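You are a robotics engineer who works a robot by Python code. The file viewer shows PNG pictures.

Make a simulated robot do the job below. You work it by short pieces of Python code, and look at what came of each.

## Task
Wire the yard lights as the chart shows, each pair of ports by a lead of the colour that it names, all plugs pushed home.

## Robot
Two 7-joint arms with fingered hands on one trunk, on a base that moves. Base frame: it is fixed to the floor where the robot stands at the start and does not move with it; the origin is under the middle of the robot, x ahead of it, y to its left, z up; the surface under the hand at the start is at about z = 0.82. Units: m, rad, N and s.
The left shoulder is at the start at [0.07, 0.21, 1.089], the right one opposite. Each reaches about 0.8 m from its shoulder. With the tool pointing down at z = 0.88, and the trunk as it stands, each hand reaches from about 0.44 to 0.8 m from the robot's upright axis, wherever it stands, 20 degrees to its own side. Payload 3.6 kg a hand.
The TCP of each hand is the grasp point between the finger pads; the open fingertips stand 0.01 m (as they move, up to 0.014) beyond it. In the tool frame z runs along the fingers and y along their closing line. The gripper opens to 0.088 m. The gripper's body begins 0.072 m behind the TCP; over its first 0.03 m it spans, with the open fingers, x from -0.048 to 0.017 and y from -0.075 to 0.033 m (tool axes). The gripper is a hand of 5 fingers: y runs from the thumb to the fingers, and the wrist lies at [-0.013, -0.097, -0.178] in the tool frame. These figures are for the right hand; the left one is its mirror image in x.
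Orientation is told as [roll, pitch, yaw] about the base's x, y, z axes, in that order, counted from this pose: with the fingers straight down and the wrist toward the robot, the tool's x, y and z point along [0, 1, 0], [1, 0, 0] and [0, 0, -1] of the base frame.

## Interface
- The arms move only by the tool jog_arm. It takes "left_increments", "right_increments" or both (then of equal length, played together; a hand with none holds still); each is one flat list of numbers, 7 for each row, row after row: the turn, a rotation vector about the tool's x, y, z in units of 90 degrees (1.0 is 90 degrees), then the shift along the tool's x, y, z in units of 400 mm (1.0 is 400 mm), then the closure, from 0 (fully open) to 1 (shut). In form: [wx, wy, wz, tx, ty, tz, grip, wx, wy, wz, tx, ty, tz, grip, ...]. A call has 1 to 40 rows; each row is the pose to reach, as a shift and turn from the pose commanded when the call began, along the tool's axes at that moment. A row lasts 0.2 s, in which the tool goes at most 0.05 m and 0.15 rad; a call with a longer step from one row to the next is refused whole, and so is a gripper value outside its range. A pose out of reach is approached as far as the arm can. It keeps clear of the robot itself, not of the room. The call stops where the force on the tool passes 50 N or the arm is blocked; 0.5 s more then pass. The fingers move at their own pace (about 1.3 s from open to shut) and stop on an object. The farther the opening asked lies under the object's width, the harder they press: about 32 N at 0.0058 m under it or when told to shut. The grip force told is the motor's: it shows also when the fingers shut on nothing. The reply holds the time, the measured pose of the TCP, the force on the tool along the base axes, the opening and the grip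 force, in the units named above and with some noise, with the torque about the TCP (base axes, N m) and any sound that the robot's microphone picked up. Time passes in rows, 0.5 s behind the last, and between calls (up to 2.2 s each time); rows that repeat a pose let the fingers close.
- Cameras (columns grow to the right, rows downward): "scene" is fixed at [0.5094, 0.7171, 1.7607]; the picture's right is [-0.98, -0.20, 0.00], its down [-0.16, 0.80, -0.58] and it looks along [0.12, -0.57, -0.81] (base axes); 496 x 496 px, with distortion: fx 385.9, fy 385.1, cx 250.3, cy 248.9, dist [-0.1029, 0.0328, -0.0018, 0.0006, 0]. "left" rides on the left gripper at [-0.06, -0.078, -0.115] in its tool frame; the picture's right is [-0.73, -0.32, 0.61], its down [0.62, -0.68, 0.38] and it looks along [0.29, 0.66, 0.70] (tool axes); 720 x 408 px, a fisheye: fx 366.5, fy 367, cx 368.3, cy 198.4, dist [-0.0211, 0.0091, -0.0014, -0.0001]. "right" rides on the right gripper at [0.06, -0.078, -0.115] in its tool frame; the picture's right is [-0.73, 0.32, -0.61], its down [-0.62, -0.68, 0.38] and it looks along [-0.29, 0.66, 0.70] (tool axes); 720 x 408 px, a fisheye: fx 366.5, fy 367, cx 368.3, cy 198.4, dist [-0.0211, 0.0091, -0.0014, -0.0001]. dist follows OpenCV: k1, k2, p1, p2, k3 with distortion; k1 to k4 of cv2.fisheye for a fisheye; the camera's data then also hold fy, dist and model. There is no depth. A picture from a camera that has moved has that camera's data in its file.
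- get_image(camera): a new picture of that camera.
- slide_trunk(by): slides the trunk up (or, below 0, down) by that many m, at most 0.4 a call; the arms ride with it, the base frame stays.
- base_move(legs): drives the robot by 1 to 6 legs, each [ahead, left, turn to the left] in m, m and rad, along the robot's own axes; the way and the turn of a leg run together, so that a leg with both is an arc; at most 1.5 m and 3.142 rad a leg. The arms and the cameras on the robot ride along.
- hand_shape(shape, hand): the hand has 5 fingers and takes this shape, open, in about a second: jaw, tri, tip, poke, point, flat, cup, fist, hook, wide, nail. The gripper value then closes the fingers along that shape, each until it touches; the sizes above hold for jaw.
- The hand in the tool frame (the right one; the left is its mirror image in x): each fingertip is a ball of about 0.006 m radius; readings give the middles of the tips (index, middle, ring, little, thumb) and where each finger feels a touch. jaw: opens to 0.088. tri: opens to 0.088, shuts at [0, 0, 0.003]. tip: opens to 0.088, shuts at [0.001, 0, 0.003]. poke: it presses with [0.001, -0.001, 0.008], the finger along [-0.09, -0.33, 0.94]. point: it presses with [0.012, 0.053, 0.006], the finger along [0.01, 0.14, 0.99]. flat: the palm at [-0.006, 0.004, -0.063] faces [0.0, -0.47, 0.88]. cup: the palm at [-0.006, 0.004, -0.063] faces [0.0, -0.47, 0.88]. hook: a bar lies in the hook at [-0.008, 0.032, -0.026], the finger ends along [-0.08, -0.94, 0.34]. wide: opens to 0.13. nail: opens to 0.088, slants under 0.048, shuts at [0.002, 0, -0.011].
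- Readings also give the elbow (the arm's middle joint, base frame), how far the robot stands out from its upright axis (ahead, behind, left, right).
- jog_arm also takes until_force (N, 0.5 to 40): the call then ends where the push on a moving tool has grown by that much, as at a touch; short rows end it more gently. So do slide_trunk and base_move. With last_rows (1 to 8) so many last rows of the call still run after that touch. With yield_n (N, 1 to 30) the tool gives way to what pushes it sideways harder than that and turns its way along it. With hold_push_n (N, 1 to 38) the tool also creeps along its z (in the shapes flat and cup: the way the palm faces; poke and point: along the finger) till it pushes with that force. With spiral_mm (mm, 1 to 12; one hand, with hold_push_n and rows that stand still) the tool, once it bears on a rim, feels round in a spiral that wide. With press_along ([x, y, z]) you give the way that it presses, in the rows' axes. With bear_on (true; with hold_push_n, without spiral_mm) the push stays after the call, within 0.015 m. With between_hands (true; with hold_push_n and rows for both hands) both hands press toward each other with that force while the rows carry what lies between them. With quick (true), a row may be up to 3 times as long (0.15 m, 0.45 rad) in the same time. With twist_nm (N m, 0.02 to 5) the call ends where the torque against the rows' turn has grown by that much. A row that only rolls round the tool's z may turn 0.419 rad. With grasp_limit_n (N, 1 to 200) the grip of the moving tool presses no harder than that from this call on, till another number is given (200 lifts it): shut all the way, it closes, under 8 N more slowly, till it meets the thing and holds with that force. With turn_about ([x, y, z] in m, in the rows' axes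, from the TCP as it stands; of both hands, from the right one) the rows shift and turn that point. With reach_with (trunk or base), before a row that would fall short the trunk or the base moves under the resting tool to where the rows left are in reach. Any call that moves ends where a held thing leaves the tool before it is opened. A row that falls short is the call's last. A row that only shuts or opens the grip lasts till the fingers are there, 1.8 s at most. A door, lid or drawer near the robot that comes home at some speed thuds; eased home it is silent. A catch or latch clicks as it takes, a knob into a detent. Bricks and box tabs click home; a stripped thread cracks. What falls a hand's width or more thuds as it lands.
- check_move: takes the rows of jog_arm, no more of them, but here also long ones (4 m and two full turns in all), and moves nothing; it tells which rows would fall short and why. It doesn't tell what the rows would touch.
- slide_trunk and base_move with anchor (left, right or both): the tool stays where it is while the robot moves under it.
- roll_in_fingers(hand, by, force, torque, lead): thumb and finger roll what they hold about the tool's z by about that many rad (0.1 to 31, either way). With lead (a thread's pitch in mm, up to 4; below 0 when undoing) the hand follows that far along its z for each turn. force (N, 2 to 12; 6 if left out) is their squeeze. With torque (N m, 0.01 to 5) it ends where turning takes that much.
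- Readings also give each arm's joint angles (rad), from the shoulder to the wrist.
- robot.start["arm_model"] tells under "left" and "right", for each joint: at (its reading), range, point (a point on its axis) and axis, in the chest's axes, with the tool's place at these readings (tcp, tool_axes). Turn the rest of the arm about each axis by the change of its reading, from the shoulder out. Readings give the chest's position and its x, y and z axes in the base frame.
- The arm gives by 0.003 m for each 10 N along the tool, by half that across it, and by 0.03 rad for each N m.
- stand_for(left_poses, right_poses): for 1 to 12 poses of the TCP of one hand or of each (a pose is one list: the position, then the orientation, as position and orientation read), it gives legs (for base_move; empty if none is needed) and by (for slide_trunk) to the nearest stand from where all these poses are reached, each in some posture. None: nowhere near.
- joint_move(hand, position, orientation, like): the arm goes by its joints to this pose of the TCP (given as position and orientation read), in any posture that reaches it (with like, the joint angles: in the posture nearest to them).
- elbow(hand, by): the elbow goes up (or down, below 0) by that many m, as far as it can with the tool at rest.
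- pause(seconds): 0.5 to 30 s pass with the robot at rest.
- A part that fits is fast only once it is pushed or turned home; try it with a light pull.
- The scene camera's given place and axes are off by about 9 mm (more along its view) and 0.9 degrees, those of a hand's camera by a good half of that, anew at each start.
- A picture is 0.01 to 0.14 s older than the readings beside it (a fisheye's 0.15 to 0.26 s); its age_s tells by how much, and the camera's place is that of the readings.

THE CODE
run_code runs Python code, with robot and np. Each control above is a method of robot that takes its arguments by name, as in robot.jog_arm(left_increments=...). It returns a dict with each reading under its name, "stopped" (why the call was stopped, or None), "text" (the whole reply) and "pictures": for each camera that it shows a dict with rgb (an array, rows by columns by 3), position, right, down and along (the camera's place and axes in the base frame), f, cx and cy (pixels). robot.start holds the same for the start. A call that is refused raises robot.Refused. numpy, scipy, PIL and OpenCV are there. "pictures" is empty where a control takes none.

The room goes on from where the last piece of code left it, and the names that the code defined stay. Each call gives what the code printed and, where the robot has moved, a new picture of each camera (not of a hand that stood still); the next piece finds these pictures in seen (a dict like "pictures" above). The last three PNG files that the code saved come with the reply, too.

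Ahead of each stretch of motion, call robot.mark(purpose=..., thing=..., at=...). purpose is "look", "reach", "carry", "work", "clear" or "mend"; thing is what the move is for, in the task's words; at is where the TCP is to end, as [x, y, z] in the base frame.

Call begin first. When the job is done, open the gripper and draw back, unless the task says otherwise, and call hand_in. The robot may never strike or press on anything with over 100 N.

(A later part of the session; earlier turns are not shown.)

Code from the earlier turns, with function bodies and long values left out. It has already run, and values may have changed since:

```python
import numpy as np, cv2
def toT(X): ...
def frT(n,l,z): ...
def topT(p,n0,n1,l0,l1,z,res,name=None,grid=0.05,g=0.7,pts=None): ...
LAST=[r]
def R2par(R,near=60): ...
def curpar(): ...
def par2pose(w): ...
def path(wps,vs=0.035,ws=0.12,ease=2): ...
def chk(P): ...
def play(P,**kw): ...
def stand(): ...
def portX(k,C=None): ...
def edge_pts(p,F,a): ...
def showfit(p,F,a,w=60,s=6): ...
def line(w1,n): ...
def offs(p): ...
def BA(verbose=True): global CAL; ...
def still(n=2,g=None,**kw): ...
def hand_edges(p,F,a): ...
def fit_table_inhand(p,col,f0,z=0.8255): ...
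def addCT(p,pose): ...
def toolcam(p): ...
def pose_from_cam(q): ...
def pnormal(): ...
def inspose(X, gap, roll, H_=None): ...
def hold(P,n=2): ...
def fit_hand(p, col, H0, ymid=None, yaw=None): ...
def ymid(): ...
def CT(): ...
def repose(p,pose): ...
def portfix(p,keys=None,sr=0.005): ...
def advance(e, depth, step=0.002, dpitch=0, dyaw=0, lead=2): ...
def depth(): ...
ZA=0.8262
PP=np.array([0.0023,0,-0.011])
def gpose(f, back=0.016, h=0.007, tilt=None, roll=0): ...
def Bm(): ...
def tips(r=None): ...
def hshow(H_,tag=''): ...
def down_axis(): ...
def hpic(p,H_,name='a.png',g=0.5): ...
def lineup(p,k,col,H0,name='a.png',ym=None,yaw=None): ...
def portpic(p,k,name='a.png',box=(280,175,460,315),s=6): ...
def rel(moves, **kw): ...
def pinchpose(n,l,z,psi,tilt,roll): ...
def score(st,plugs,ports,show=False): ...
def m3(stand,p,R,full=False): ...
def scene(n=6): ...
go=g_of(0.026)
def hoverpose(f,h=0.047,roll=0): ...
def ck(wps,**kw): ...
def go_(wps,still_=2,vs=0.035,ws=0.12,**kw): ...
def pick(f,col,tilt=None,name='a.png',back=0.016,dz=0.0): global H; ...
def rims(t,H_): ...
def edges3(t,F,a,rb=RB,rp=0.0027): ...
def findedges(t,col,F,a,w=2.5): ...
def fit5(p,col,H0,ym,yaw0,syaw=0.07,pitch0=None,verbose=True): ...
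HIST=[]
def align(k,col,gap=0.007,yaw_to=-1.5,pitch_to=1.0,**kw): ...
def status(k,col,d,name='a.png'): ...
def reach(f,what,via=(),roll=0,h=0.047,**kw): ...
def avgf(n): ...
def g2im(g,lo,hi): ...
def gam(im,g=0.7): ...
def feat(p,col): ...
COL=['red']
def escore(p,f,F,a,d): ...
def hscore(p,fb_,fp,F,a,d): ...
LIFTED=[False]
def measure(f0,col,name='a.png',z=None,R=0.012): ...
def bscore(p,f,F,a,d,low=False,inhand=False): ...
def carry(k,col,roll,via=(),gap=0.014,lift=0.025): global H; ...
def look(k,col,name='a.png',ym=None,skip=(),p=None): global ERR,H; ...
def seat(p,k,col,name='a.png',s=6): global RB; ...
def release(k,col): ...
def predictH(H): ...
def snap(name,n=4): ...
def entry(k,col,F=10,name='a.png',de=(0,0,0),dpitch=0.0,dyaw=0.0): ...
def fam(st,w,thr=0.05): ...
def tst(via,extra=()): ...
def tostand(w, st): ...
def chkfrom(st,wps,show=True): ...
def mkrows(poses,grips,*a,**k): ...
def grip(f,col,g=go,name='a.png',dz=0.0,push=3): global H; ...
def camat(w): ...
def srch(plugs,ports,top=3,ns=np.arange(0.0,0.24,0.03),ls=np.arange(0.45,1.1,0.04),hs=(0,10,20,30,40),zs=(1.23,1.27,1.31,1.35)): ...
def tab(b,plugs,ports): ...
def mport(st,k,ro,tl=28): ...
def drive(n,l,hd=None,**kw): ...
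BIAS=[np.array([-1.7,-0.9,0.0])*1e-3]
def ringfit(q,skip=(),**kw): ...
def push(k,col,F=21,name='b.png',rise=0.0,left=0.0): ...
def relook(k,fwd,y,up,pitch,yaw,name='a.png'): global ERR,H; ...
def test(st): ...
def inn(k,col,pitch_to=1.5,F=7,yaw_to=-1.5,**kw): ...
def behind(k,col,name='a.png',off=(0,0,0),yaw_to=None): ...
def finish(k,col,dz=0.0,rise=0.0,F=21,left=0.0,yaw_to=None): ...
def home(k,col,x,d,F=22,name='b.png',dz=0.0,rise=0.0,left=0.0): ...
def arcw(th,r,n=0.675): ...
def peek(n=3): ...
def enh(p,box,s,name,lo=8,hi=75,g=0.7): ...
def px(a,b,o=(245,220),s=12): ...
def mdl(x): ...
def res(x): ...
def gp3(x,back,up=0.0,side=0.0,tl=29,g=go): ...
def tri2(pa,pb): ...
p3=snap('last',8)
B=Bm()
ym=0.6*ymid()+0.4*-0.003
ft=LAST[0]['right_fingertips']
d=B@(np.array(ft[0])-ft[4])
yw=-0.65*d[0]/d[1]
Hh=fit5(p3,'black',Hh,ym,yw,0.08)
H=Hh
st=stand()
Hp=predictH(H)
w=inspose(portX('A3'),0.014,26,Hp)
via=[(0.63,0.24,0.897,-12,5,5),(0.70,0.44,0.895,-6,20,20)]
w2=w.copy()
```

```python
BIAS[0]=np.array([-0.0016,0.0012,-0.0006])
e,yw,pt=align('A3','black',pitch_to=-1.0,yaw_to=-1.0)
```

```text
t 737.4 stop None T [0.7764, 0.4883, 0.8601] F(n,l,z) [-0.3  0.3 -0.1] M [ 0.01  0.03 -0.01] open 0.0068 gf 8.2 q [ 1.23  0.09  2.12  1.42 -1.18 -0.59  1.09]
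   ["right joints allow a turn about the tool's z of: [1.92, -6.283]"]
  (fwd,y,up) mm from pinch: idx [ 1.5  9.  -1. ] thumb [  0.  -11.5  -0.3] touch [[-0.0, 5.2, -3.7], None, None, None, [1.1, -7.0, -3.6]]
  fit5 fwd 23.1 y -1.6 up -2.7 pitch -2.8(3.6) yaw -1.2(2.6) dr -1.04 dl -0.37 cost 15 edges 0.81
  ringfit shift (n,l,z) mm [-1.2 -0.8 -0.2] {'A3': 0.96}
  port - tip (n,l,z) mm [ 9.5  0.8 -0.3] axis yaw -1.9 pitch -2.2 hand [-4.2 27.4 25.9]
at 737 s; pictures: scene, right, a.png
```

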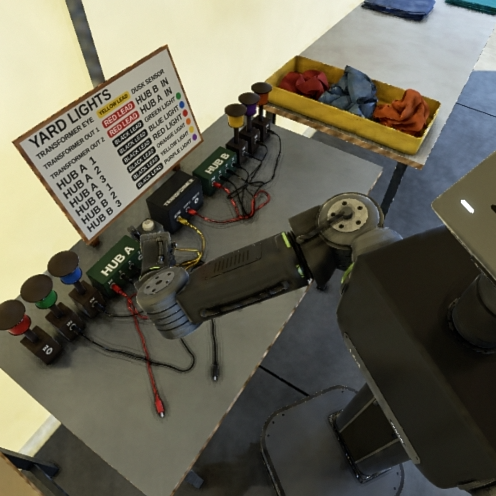

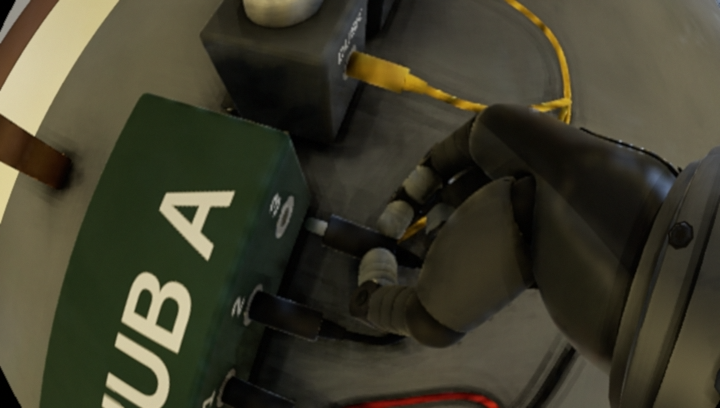

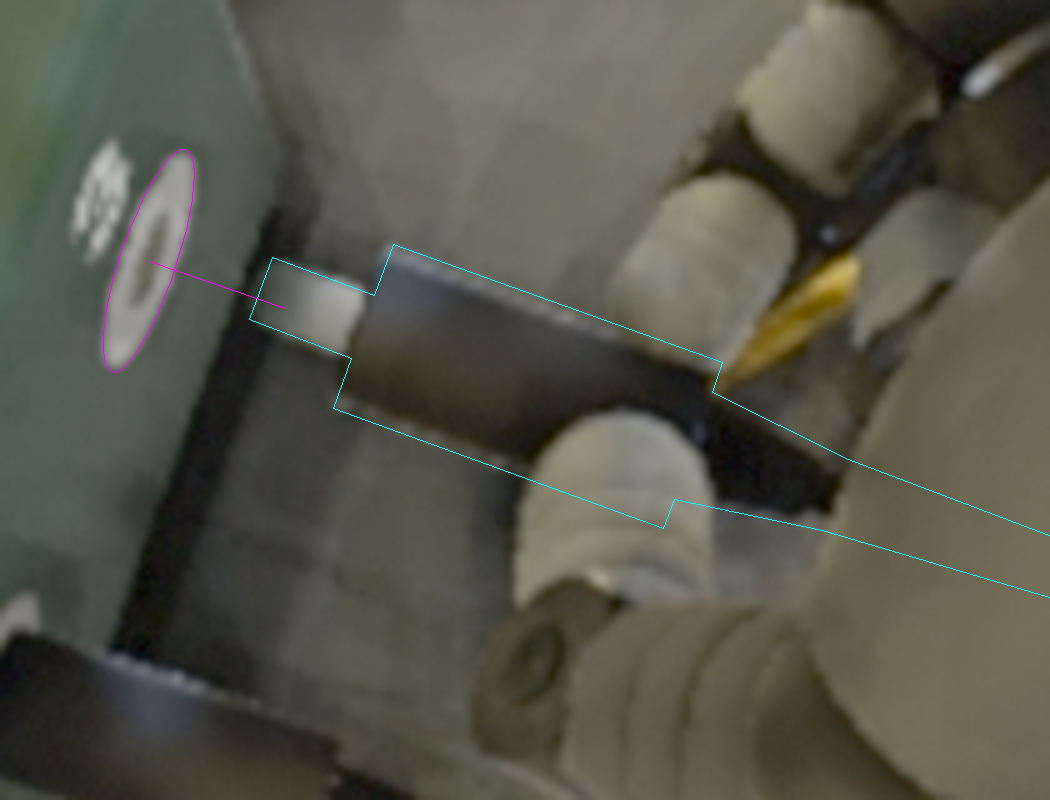

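```python
d=entry('A3','black',F=6,name='b.png',de=(0,0,-0.0004),dpitch=0.5)
x,d=seat(snap('last',4),'A3','black','a.png')
```

```text
t 740.2 stop None T [0.7993, 0.4894, 0.8592] F(n,l,z) [-4.9  0.   0. ] M [ 0.01 -0.01 -0.02] open 0.007 gf 8.4 q [ 1.21  0.15  2.1   1.29 -1.28 -0.58  1.23]
   ["right joints allow a turn about the tool's z of: [1.92, -6.283]"]
  (fwd,y,up) mm from pinch: idx [ 1.5  9.  -1. ] thumb [ -2.  -10.8   0.7] touch [[1.4, 4.7, -4.5], None, None, None, [-0.7, -6.3, -3.5]]
  hand says pin 13.4 mm in
  ringfit shift (n,l,z) mm [ 1.9 -1.3  0.4] {'A3': 0.45}
  seat A3 gap 2.5 mm, off 0.4 mm, angle -0.8 deg, score 0.32
  pinch - port (n,l,z) mm [-15.9  -1.5   2.9]
at 740 s; pictures: scene, right, b.png, a.png
```

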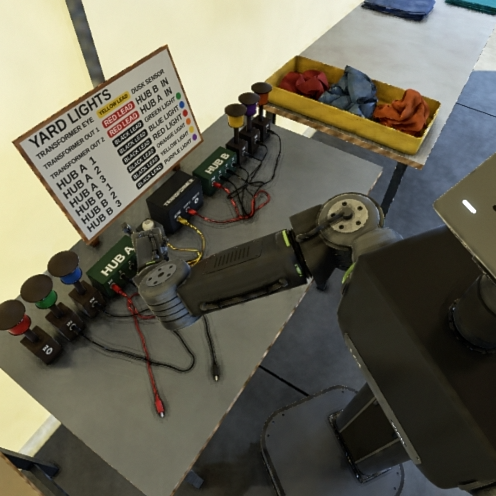

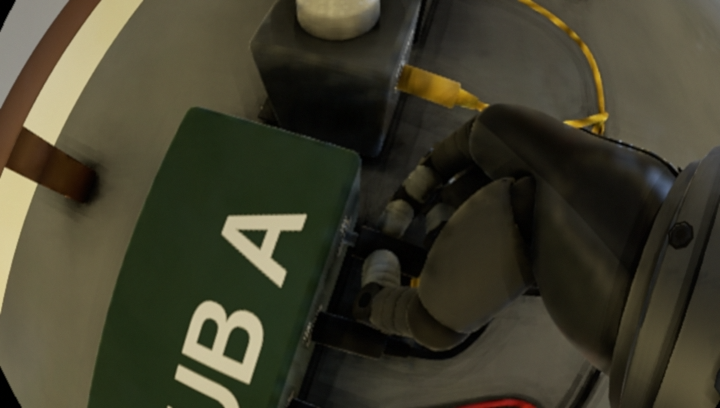

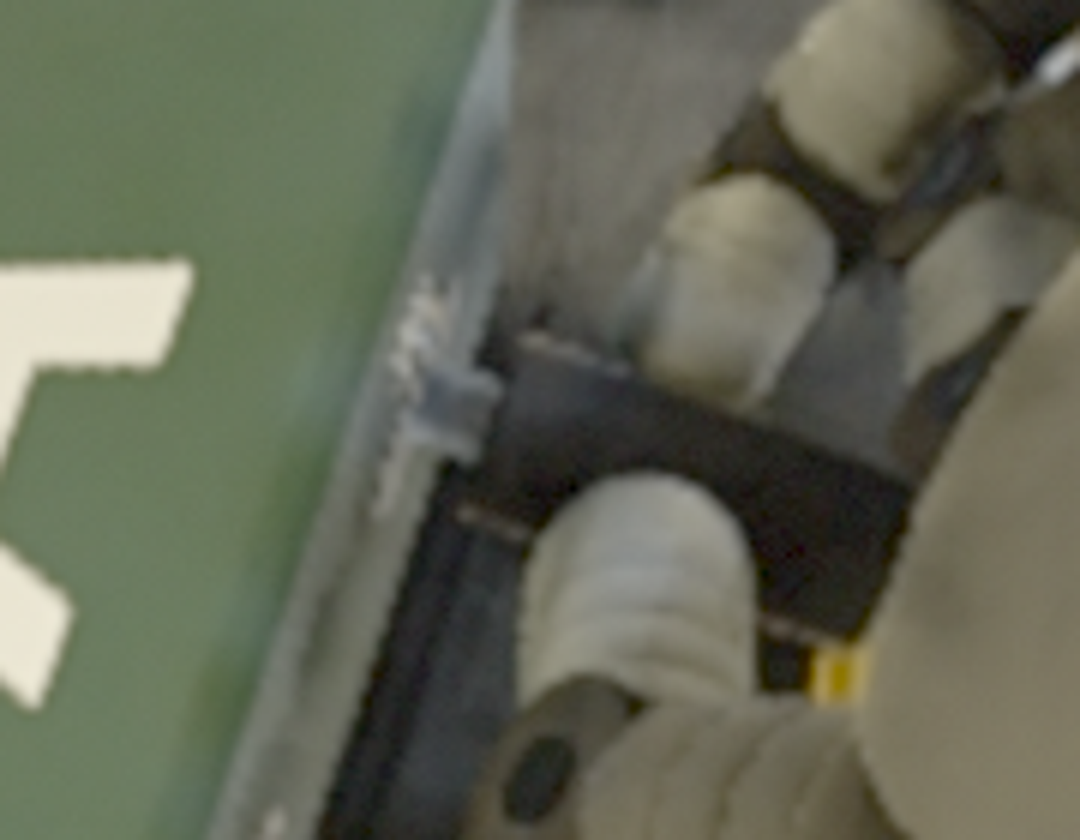

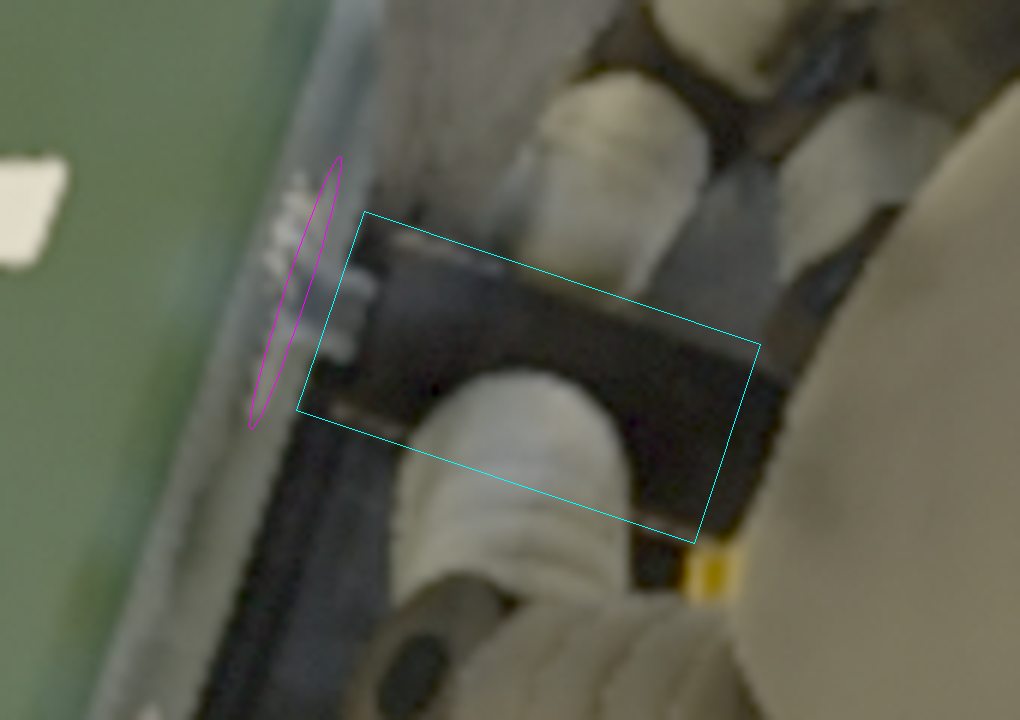

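```python
BIAS[0]=np.array([-0.0008,-0.0005,-0.0001])
x,d=finish('A3','black',dz=0.0012,rise=0.0003,left=0.0002,F=23)
```

```text
t 742.1 stop None T [0.7778, 0.489, 0.856] F(n,l,z) [ 0.1 -1.1 -0.9] M [0.02 0.03 0.02] open 0.0233 gf 0.0 q [ 1.22  0.1   2.13  1.4  -1.18 -0.56  1.11]
   ["right joints allow a turn about the tool's z of: [1.92, -6.283]"]
  ringfit shift (n,l,z) mm [-0.   1.7 -0.3] {'A3': 0.83}
  seat A3 gap 5.3 mm, off 0.8 mm, angle -2.1 deg, score 0.31
  pinch - port (n,l,z) mm [-38.6  -0.6  -0.5]
t 743.3 stop None T [0.7766, 0.4899, 0.8553] F(n,l,z) [-0.8 -0.5 -0.2] M [-0.02 -0.02  0.  ] open 0.0024 gf 5.6 q [ 1.22  0.09  2.13  1.4  -1.18 -0.56  1.1 ]
   ["right joints allow a turn about the tool's z of: [1.92, -6.283]"]
  (fwd,y,up) mm from pinch: idx [ 1.5  5.3 -1.6] thumb [ -1. -11.   0.] touch [[1.9, 1.0, -2.8], None, None, None, [0.6, -6.2, -1.6]]
t 745.3 stop stopped in row 8 (right hand): the force on the tool changed by as much as was asked; the commanded pose now lies on the row's line, as far along as the tool got T [0.7821, 0.4886, 0.8568] F(n,l,z) [-8.3 -2.3 -1.5] M [-0.02 -0.01 -0.06] open 0.0021 gf 11.0 q [ 1.22  0.11  2.13  1.37 -1.22 -0.57  1.14]
   ["right joints allow a turn about the tool's z of: [1.92, -6.283]", 'heard: snap', "stopped in row 8 (right hand): the force on the tool changed by as much as was asked; the commanded pose now lies on the row's line, as far along as the tool got"]
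  (fwd,y,up) mm from pinch: idx [ 0.4  4.6 -0.6] thumb [-1.3 -8.7  0.7] touch [[5.1, 2.3, -2.9], None, None, None, [2.6, -5.8, -1.2]]
  snap heard: True
t 746.2 stop None T [0.7787, 0.488, 0.8594] F(n,l,z) [ 4.1 -0.3 -0.3] M [0.04 0.03 0.02] open 0.0007 gf 11.6 q [ 1.23  0.1   2.13  1.41 -1.18 -0.57  1.1 ]
   ["right joints allow a turn about the tool's z of: [1.92, -6.283]"]
  ringfit shift (n,l,z) mm [1.3 1.3 0.1] {'A3': 0.4}
  seat A3 gap 0.6 mm, off -0.3 mm, angle 0.2 deg, score 0.50
  pinch - port (n,l,z) mm [-36.4  -2.1   3.3]
t 749.0 stop None T [0.7655, 0.4879, 0.8897] F(n,l,z) [ 0.5  0.1 -0.5] M [ 0.   -0.01  0.02] open 0.0257 gf 0.0 q [ 1.3   0.04  2.1   1.56 -1.13 -0.63  1.01]
   ["right joints allow a turn about the tool's z of: [2.094, -2.094]"]
at 749 s; pictures: scene, right, a.png, c.png
```

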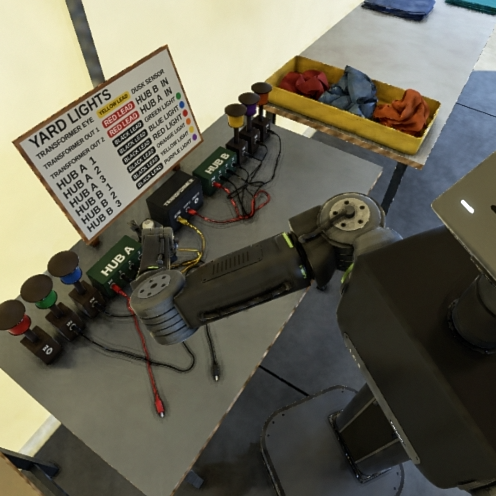

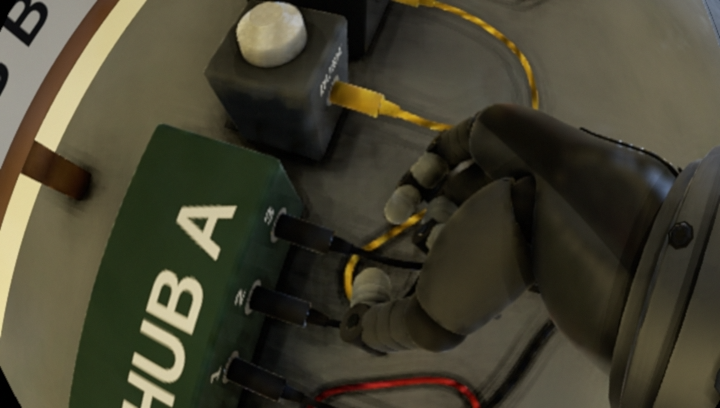

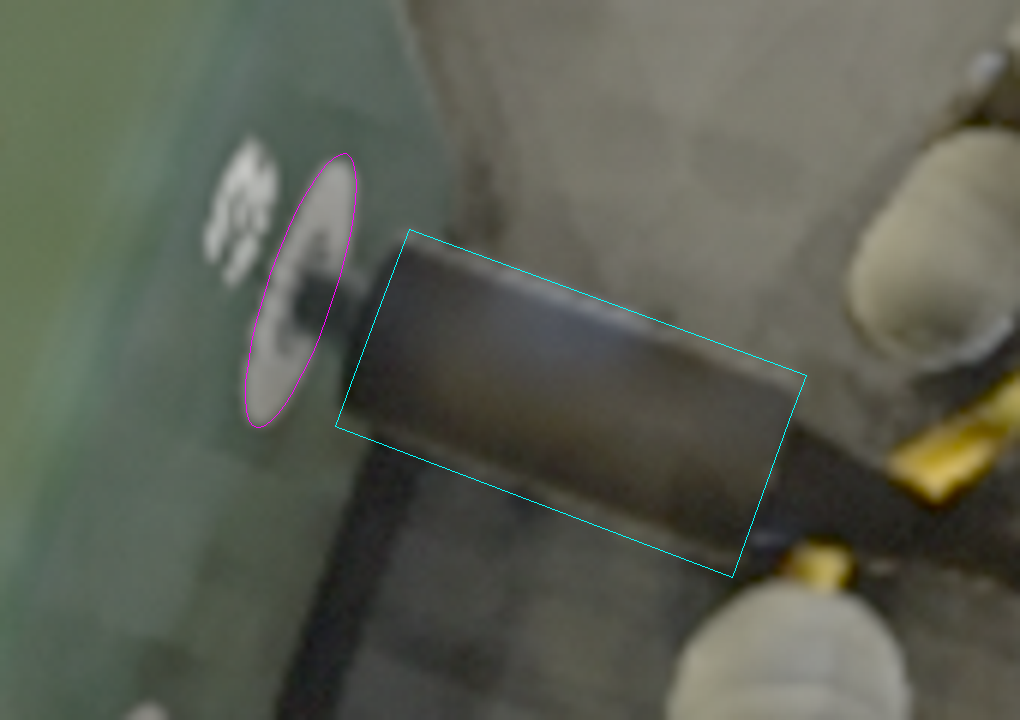

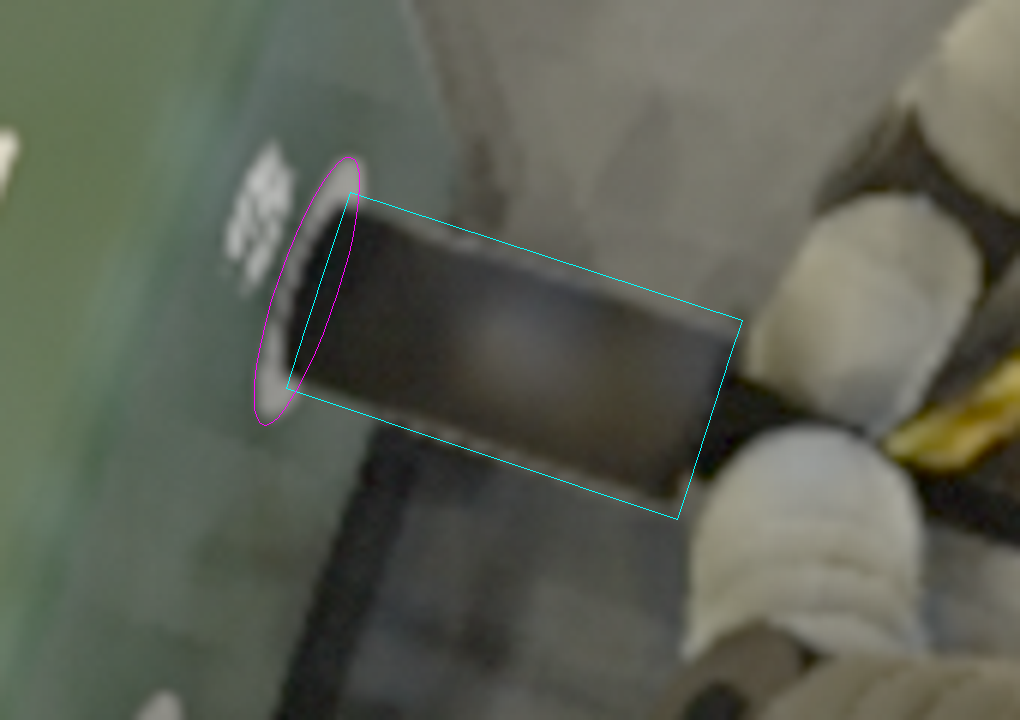

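```python
TILT=30
f0=np.array([0.503,0.781,137.])
via=[(0.70,0.53,0.905,12,28,15),(0.60,0.66,0.90,80,29,2)]
ok=ck([np.r_[v,go] for v in via]+[hoverpose(f0),gpose(f0,h=0.006,back=0.017)]) is not None;print(ok)
if ok:
    reach(f0,'red lead plug from HUB A IN (for OUT 2)',via=via)
    f=measure(f0,'red')
    sc=scene(12)
    topT(sc,0.36,0.87,0.05,0.94,ZA-0.003,0.0008,'b.png',g=0.6)
```

```text
True
t 755.7 stop None T [0.5327, 0.7422, 0.8538] F(n,l,z) [-0.7 -0.2  0.1] M [0.   0.   0.01] open 0.0257 gf 0.0 q [ 1.43 -0.15  2.56  1.74 -0.54 -1.33 -1.93]
   ["right joints allow a turn about the tool's z of: [1.222, -0.175]"]
plug [0.5006, 0.7822, 146.0736, 0.8262] score 0.65
at 756 s; pictures: scene, right, a.png, b.png
```

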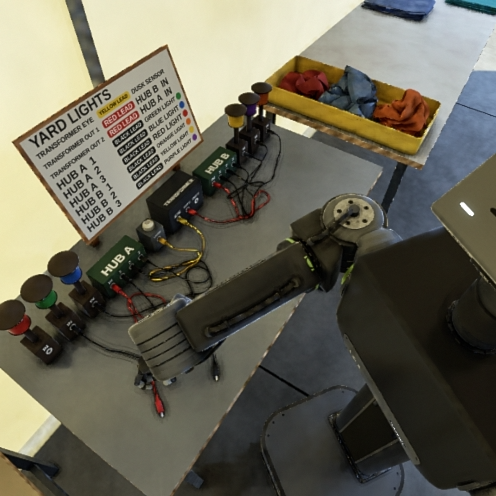

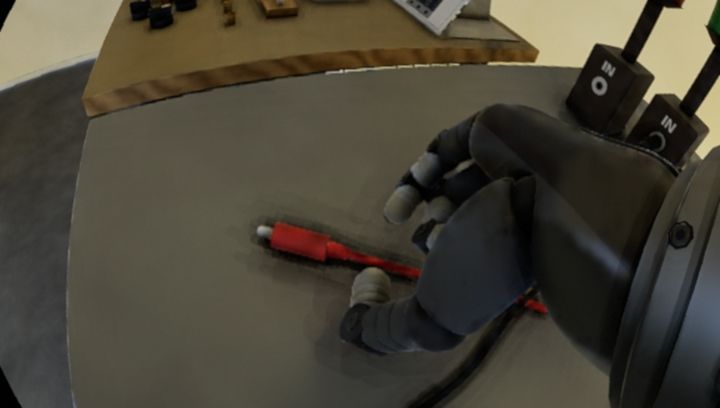

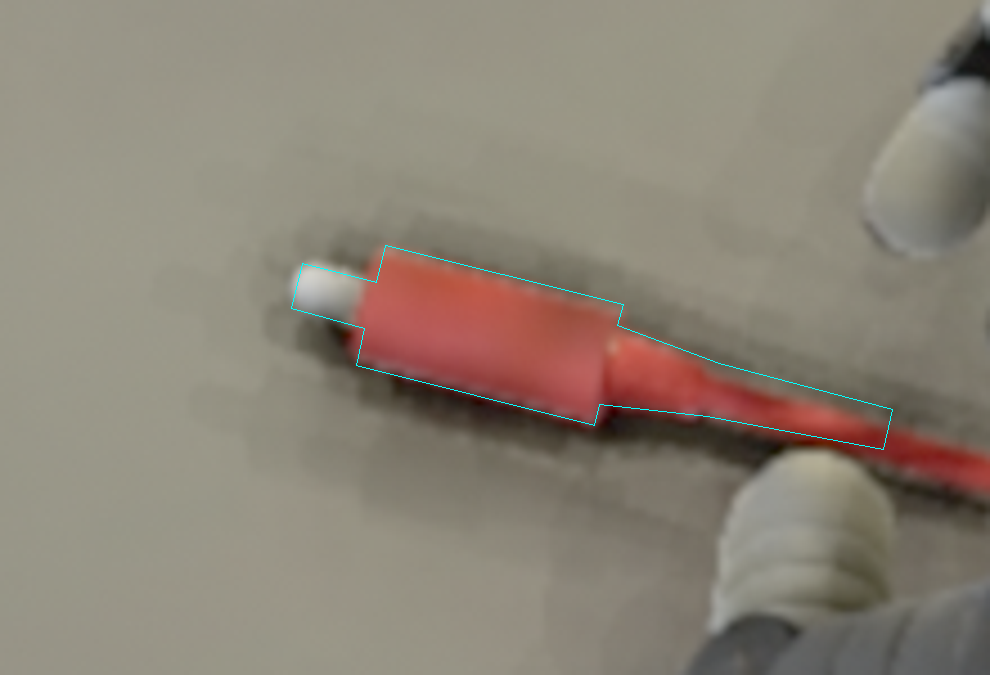

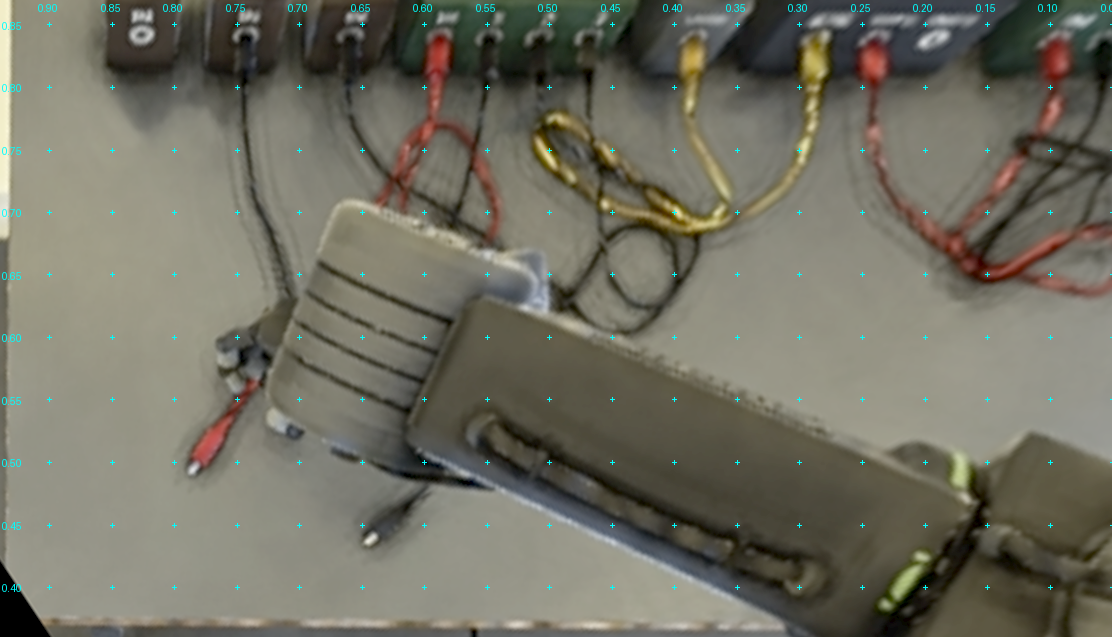

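```python
TILT=30
wg=gpose(f,h=0.005,back=0.017);w1=wg.copy();w1[2]+=0.02
print(ck([w1,wg]) is not None)
CW=[np.r_[0.525,0.765,0.86,140,30,0,1],np.r_[0.56,0.72,0.90,80,30,0,1],np.r_[0.61,0.62,0.91,10,30,0,1],np.r_[0.65,0.48,0.91,-45,30,0,1],np.r_[0.70,0.32,0.91,-60,32,0,1],np.r_[0.72,0.17,0.905,-60,32,0,1],np.r_[0.74,0.225,0.875,-5,27,15,1],np.r_[0.795,0.226,0.856,-5,25,20,1]]
for i in range(1,len(CW)+1):
    P=path([w1,wg]+CW[:i],vs=0.05,ws=0.15);print(i,len(P),chk(P)['text'].split('\n')[0][:200] if len(P)<=40 else 'long')
```

```text
True
1 5 every row is in reach
2 12 right hand would fall short: row 10, 11, 12 (row 10: joint 2, 3 at its end (1 is at the shoulder); short by 0.003 m and 0.14 rad; another posture of the arm reaches the last pose; with reach_with the 
3 20 right hand would fall short: row 9, 10, 11, 12, 13, 14, 15, 16, 17, 18, 19, 20 (row 9: joint 2, 3 at its end (1 is at the shoulder); short by 0.005 m and 0.122 rad; the last pose is in reach with the 
4 27 right hand would fall short: row 9, 10, 11, 12, 13, 14, 15, 16, 17, 18, 19, 20, 21, 22, 23, 24, 25, 26, 27 (row 9: joint 2, 3 at its end (1 is at the shoulder); short by 0.004 m and 0.105 rad; another
5 30 right hand would fall short: row 9, 10, 11, 12, 13, 14, 15, 16, 17, 18, 19, 20, 21, 22, 23, 24, 25, 26, 27, 28 (row 9: joint 2, 3 at its end (1 is at the shoulder); short by 0.005 m and 0.122 rad; ano
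6 33 right hand would fall short: row 9, 10, 11, 12, 13, 14, 15, 16, 17, 18, 19, 20, 21, 22, 23, 24, 25, 26, 27 (row 9: joint 2, 3 at its end (1 is at the shoulder); short by 0.005 m and 0.122 rad; another
7 40 right hand would fall short: row 9, 10, 11, 12, 13, 14, 15, 16, 17, 18, 19, 20, 21, 22, 23, 24, 25, 26, 27, 28 (row 9: joint 2, 3 at its end (1 is at the shoulder); short by 0.004 m and 0.105 rad; ano
8 41 long
at 756 s; pictures: scene
```

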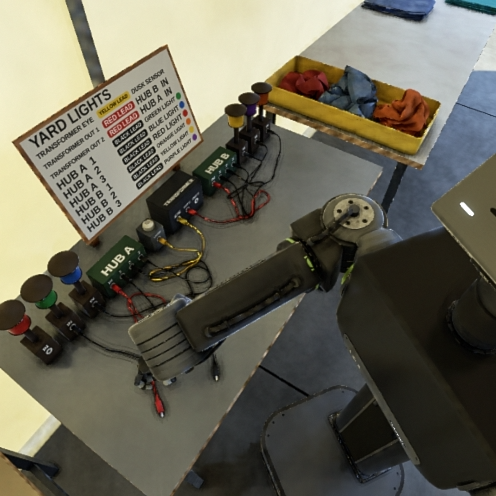

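```python
def tst2(CW,pre):
    P=path(pre+CW,vs=0.06,ws=0.2);t=chk(P)['text'].split('\n')[0];print(len(P),t[:230]);return t.startswith('every')
pre=[w1,wg]
for mid in ([np.r_[0.62,0.68,0.90,85,30,0,1],np.r_[0.70,0.55,0.91,15,30,5,1]],[np.r_[0.62,0.66,0.90,95,30,0,1],np.r_[0.69,0.50,0.91,25,30,0,1]],[np.r_[0.62,0.70,0.89,90,30,0,1],np.r_[0.70,0.58,0.90,20,30,-10,1]]):
    CW=[np.r_[0.53,0.76,0.86,140,30,0,1]]+mid+[np.r_[0.71,0.38,0.91,-35,30,0,1],np.r_[0.72,0.17,0.905,-55,32,0,1]]
    tst2(CW[:3],pre);tst2(CW,pre)
print(LAST[0]['right_elbow'])
```

```text
15 every row is in reach
23 every row is in reach
15 every row is in reach
23 every row is in reach
15 every row is in reach
24 right hand would fall short: row 17, 18, 19, 20, 21, 22, 23, 24 (row 17: joint 3, 7 at its end (1 is at the shoulder); short by 0.016 m and 0.105 rad; another posture of the arm reaches the last pose; with reach_with the robot loo
[0.6568, 0.5226, 1.2418]
at 756 s; pictures: scene
```

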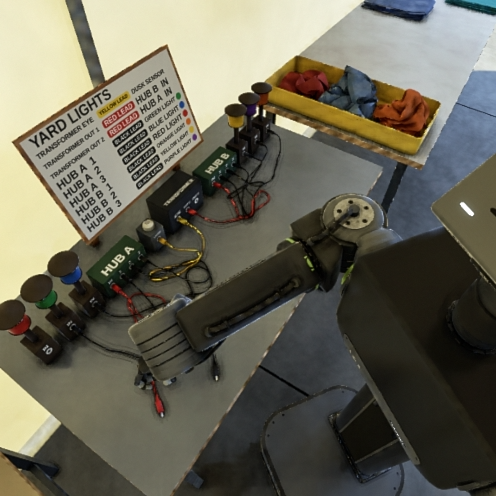

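```python
LIM=8;LIFTED[0]=False
H=pick(f,'red',back=0.018)
```

```text
t 757.1 stop None T [0.5129, 0.7762, 0.8201] F(n,l,z) [-0.1  0.3 -0.7] M [-0.01 -0.   -0.02] open 0.0257 gf 0.0 q [ 1.34 -0.18  2.56  1.55 -0.59 -1.25 -1.96]
   ["right joints allow a turn about the tool's z of: [0.873, -0.349]"]
t 760.1 stop None T [0.5139, 0.7748, 0.8155] F(n,l,z) [0.1 0.6 2.9] M [-0.03  0.01 -0.02] open 0.0078 gf 8.1 q [ 1.33 -0.17  2.56  1.54 -0.58 -1.25 -1.96]
   ["right joints allow a turn about the tool's z of: [0.873, -0.349]"]
  (fwd,y,up) mm from pinch: idx [ 0.9  6.7 -0. ] thumb [ -0.7 -12.8   0.5] touch [[0.5, 3.6, -0.5], None, None, None, [-0.0, -9.7, -1.4]]
  pinch height 6.6
on table front (fwd,y,up) [18.2 -2.5  0.1] at tips [ 0.  -2.8  0. ] pitch 0.3 yaw 0.8 score 0.73
at 760 s; pictures: scene, right, a.png
```

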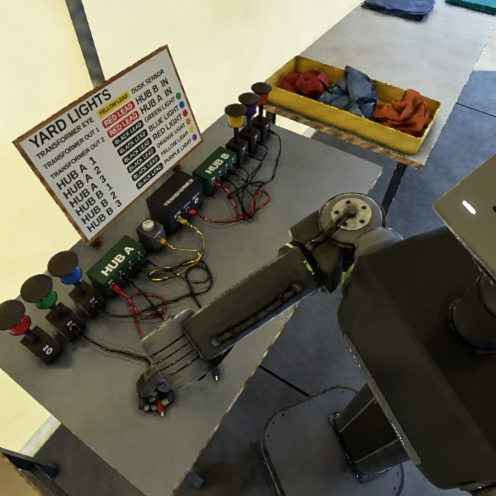

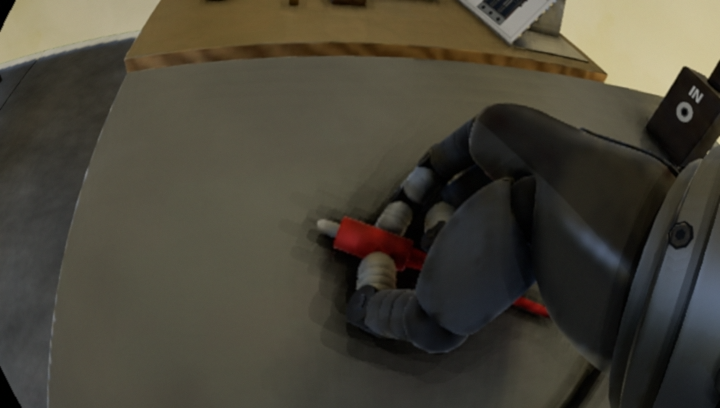

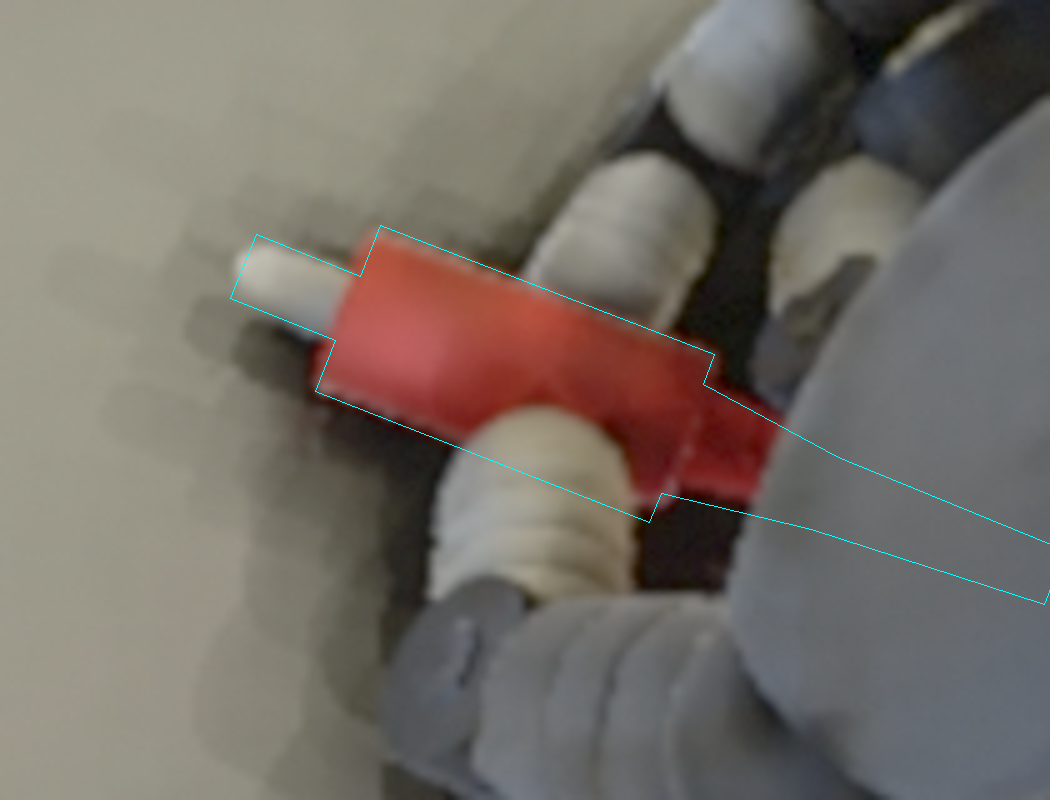

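```python
robot.mark(purpose='carry',thing='red lead plug to OUT 2',at=frT(*inspose(portX('o2'),-0.005,20)[:3]).tolist())
c=curpar();c[2]+=0.025
CW=[c,np.r_[0.545,0.75,0.875,138,30,0,1],np.r_[0.62,0.68,0.90,85,30,0,1],np.r_[0.695,0.55,0.91,15,30,5,1],np.r_[0.70,0.39,0.91,-38,30,0,1]]
go_(CW,vs=0.024,ws=0.10,still_=3);tips();LIFTED[0]=True
print(toT(LAST[0]['right_mean force']))
sc=scene(8)
topT(sc,0.36,0.87,0.05,0.94,ZA-0.003,0.0008,'b.png',g=0.6)
p=snap('last',2);hpic(p,predictH(H),'a.png')
```

```text
t 768.8 stop None T [0.7002, 0.3916, 0.9094] F(n,l,z) [-0.2  0.6 -0.3] M [ 0.03 -0.02 -0.04] open 0.0072 gf 3.6 q [ 1.4   0.14  2.27  1.48  0.56  0.65 -0.64]
   ["right joints allow a turn about the tool's z of: [3.665, -1.745]"]
  (fwd,y,up) mm from pinch: idx [ 0.8  8.  -0.7] thumb [ -0.9 -13.6   0.1] touch [[1.5, 3.7, -0.4], None, None, None, [0.9, -8.9, -1.1]]
[ 0.04   0.315 -0.03 ]
at 769 s; pictures: scene, right, b.png, a.png
```

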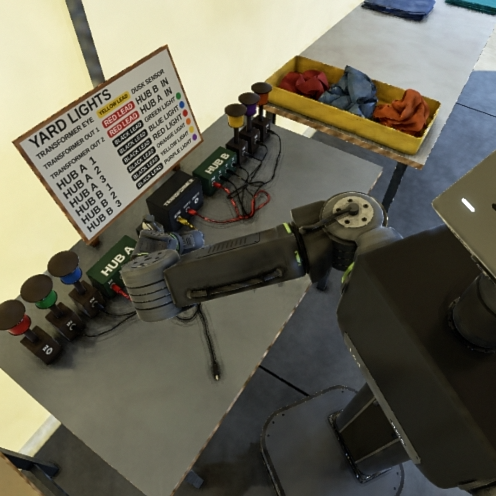

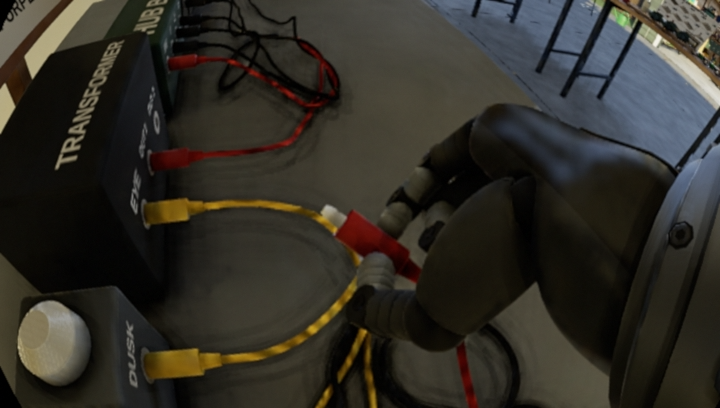

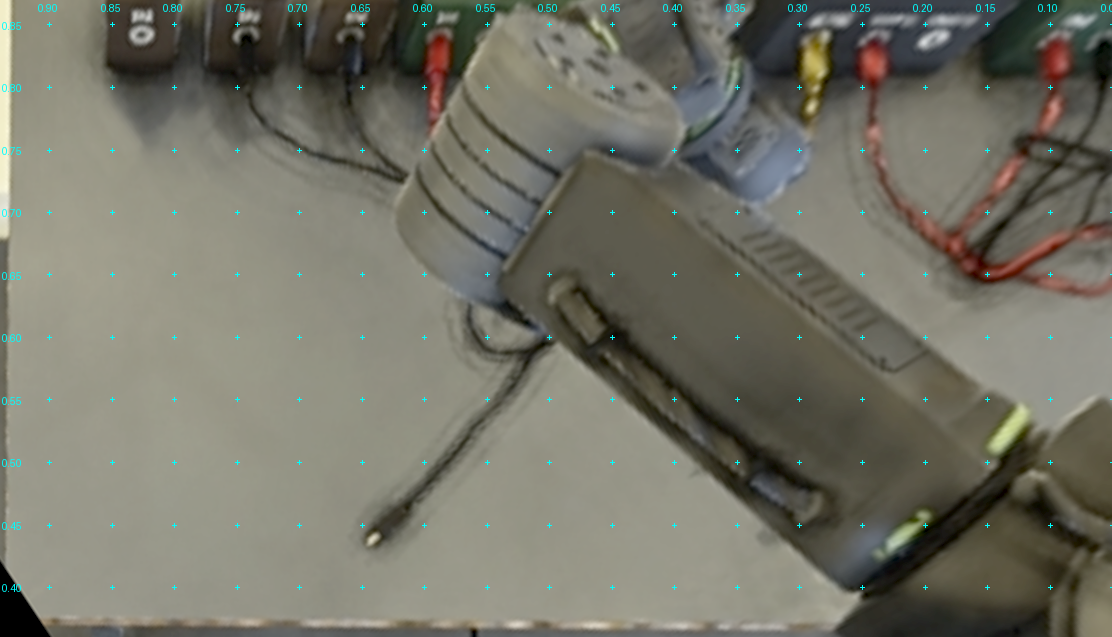

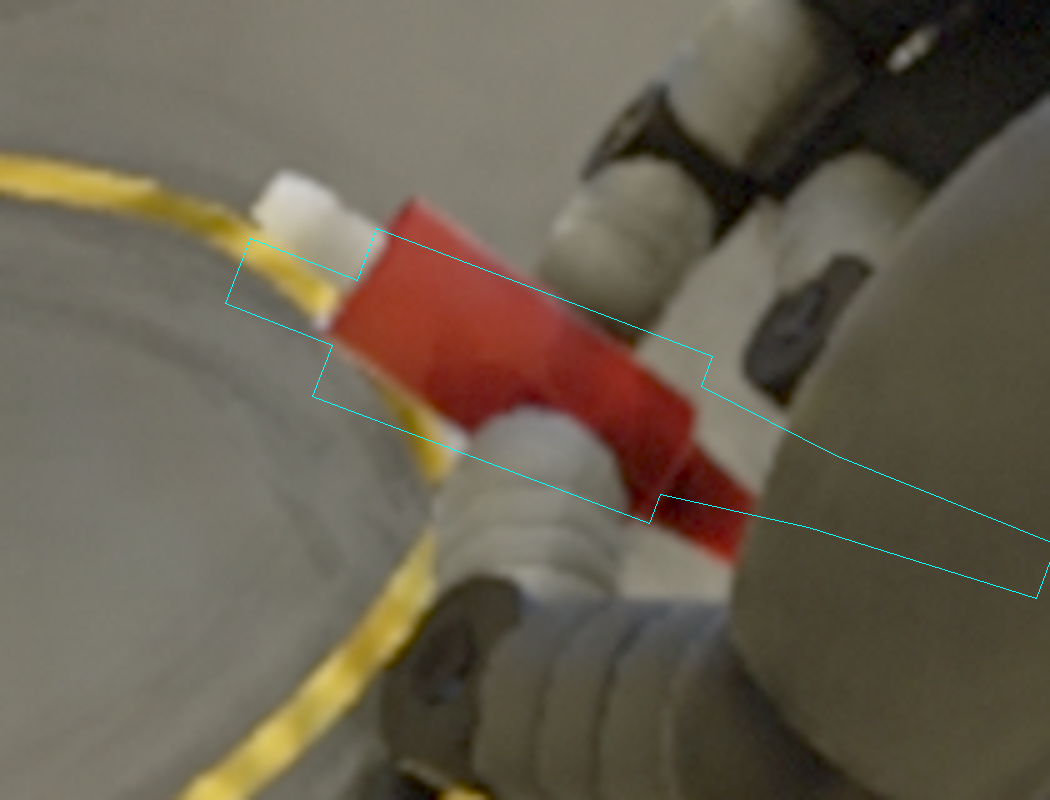

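```python
CW=[np.r_[0.70,0.35,0.90,-60,34,0,1],np.r_[0.705,0.27,0.895,-68,35,0,1]]
P=ck(CW,vs=0.006,ws=0.06)
r=play(hold(P,3),until_force=2.5,grasp_limit_n=10);tips()
print(toT(LAST[0].get('right_mean force',[0,0,0])))
sc=scene(6)
topT(sc,0.36,0.87,0.05,0.94,ZA-0.003,0.0008,'b.png',g=0.6)
p=snap('last',2);hpic(p,predictH(H),'a.png')
```

```text
t 774.8 stop None T [0.7066, 0.2677, 0.8944] F(n,l,z) [ 0.1 -0.4  0.3] M [-0.03  0.02  0.  ] open 0.0075 gf 4.9 q [ 1.15  0.53  2.26  0.98  0.65  1.09 -0.35]
   ["right joints allow a turn about the tool's z of: [2.967, -5.411]"]
  (fwd,y,up) mm from pinch: idx [ 0.8  8.  -0.7] thumb [ -1.  -13.2   0.6] touch [[2.0, 4.0, -0.6], None, None, None, [-1.5, -9.6, 0.3]]
[-0.082  0.129 -0.09 ]
at 776 s; pictures: scene, right, b.png, a.png
```

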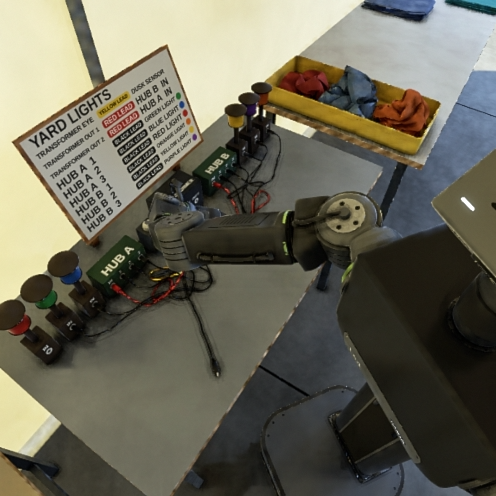

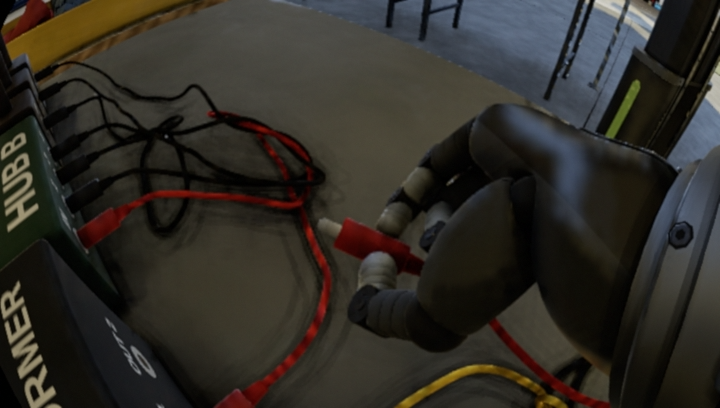

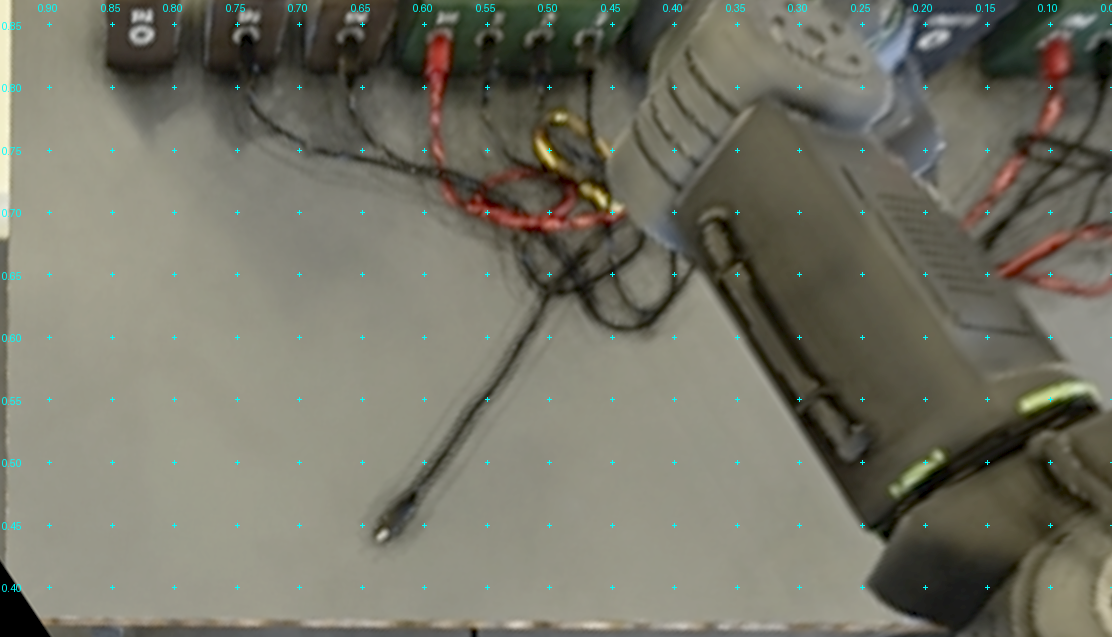

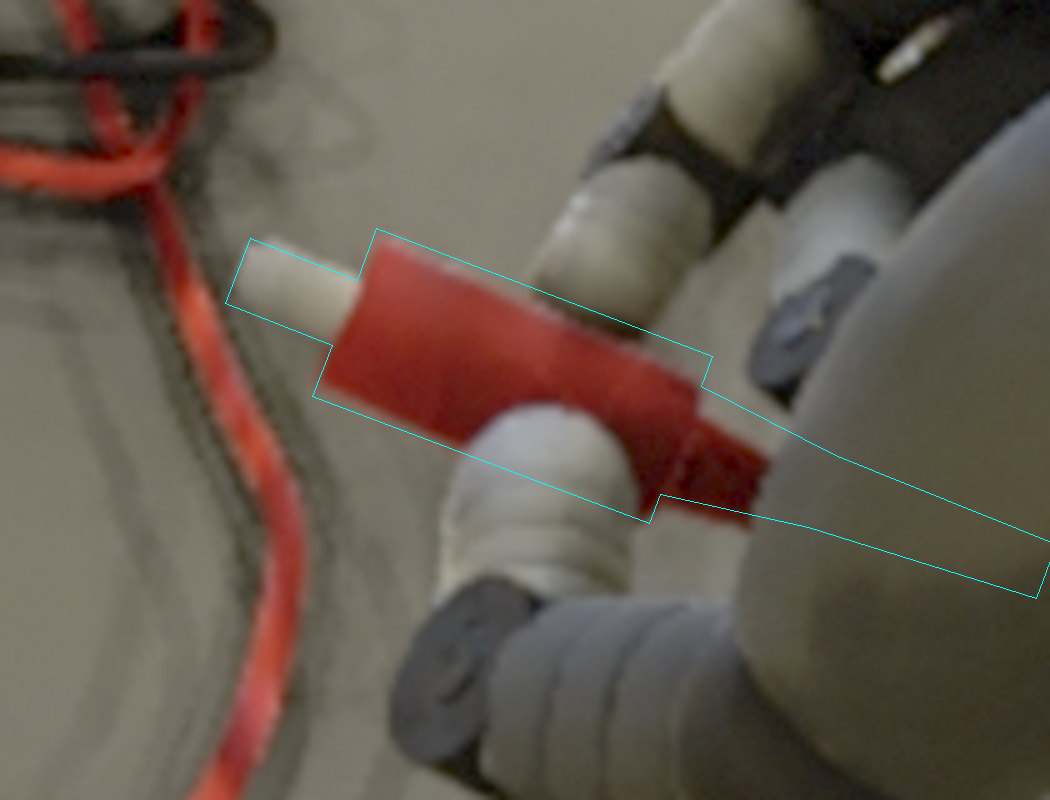

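```python
P=None
for w in [np.r_[0.70,0.145,0.893,-68,35,0,1],np.r_[0.69,0.145,0.893,-62,34,0,1],np.r_[0.68,0.15,0.893,-58,32,0,1]]:
    P=ck([w],vs=0.006,ws=0.06)
    if P is not None: break
r=play(hold(P,3),until_force=2.5);tips()
print(toT(LAST[0].get('right_mean force',[0,0,0])))
sc=scene(6)
topT(sc,0.36,0.87,0.05,0.94,ZA-0.003,0.0008,'b.png',g=0.6)
p=snap('last',2);hpic(p,predictH(H),'a.png')
```

```text
t 781.7 stop None T [0.6983, 0.1463, 0.8938] F(n,l,z) [ 0.1  0.6 -0.6] M [-0.01  0.01 -0.03] open 0.0059 gf 4.4 q [ 0.91  0.75  2.27  0.82  0.82  1.05 -0.52]
   ["right joints allow a turn about the tool's z of: [3.316, -6.283]"]
  (fwd,y,up) mm from pinch: idx [ 1.2  6.5 -0.6] thumb [ -0.6 -12.7   0.2] touch [[0.4, 3.0, -4.3], None, None, None, [-0.0, -9.3, -5.6]]
[-0.098  0.284 -0.4  ]
at 782 s; pictures: scene, right, b.png, a.png
```

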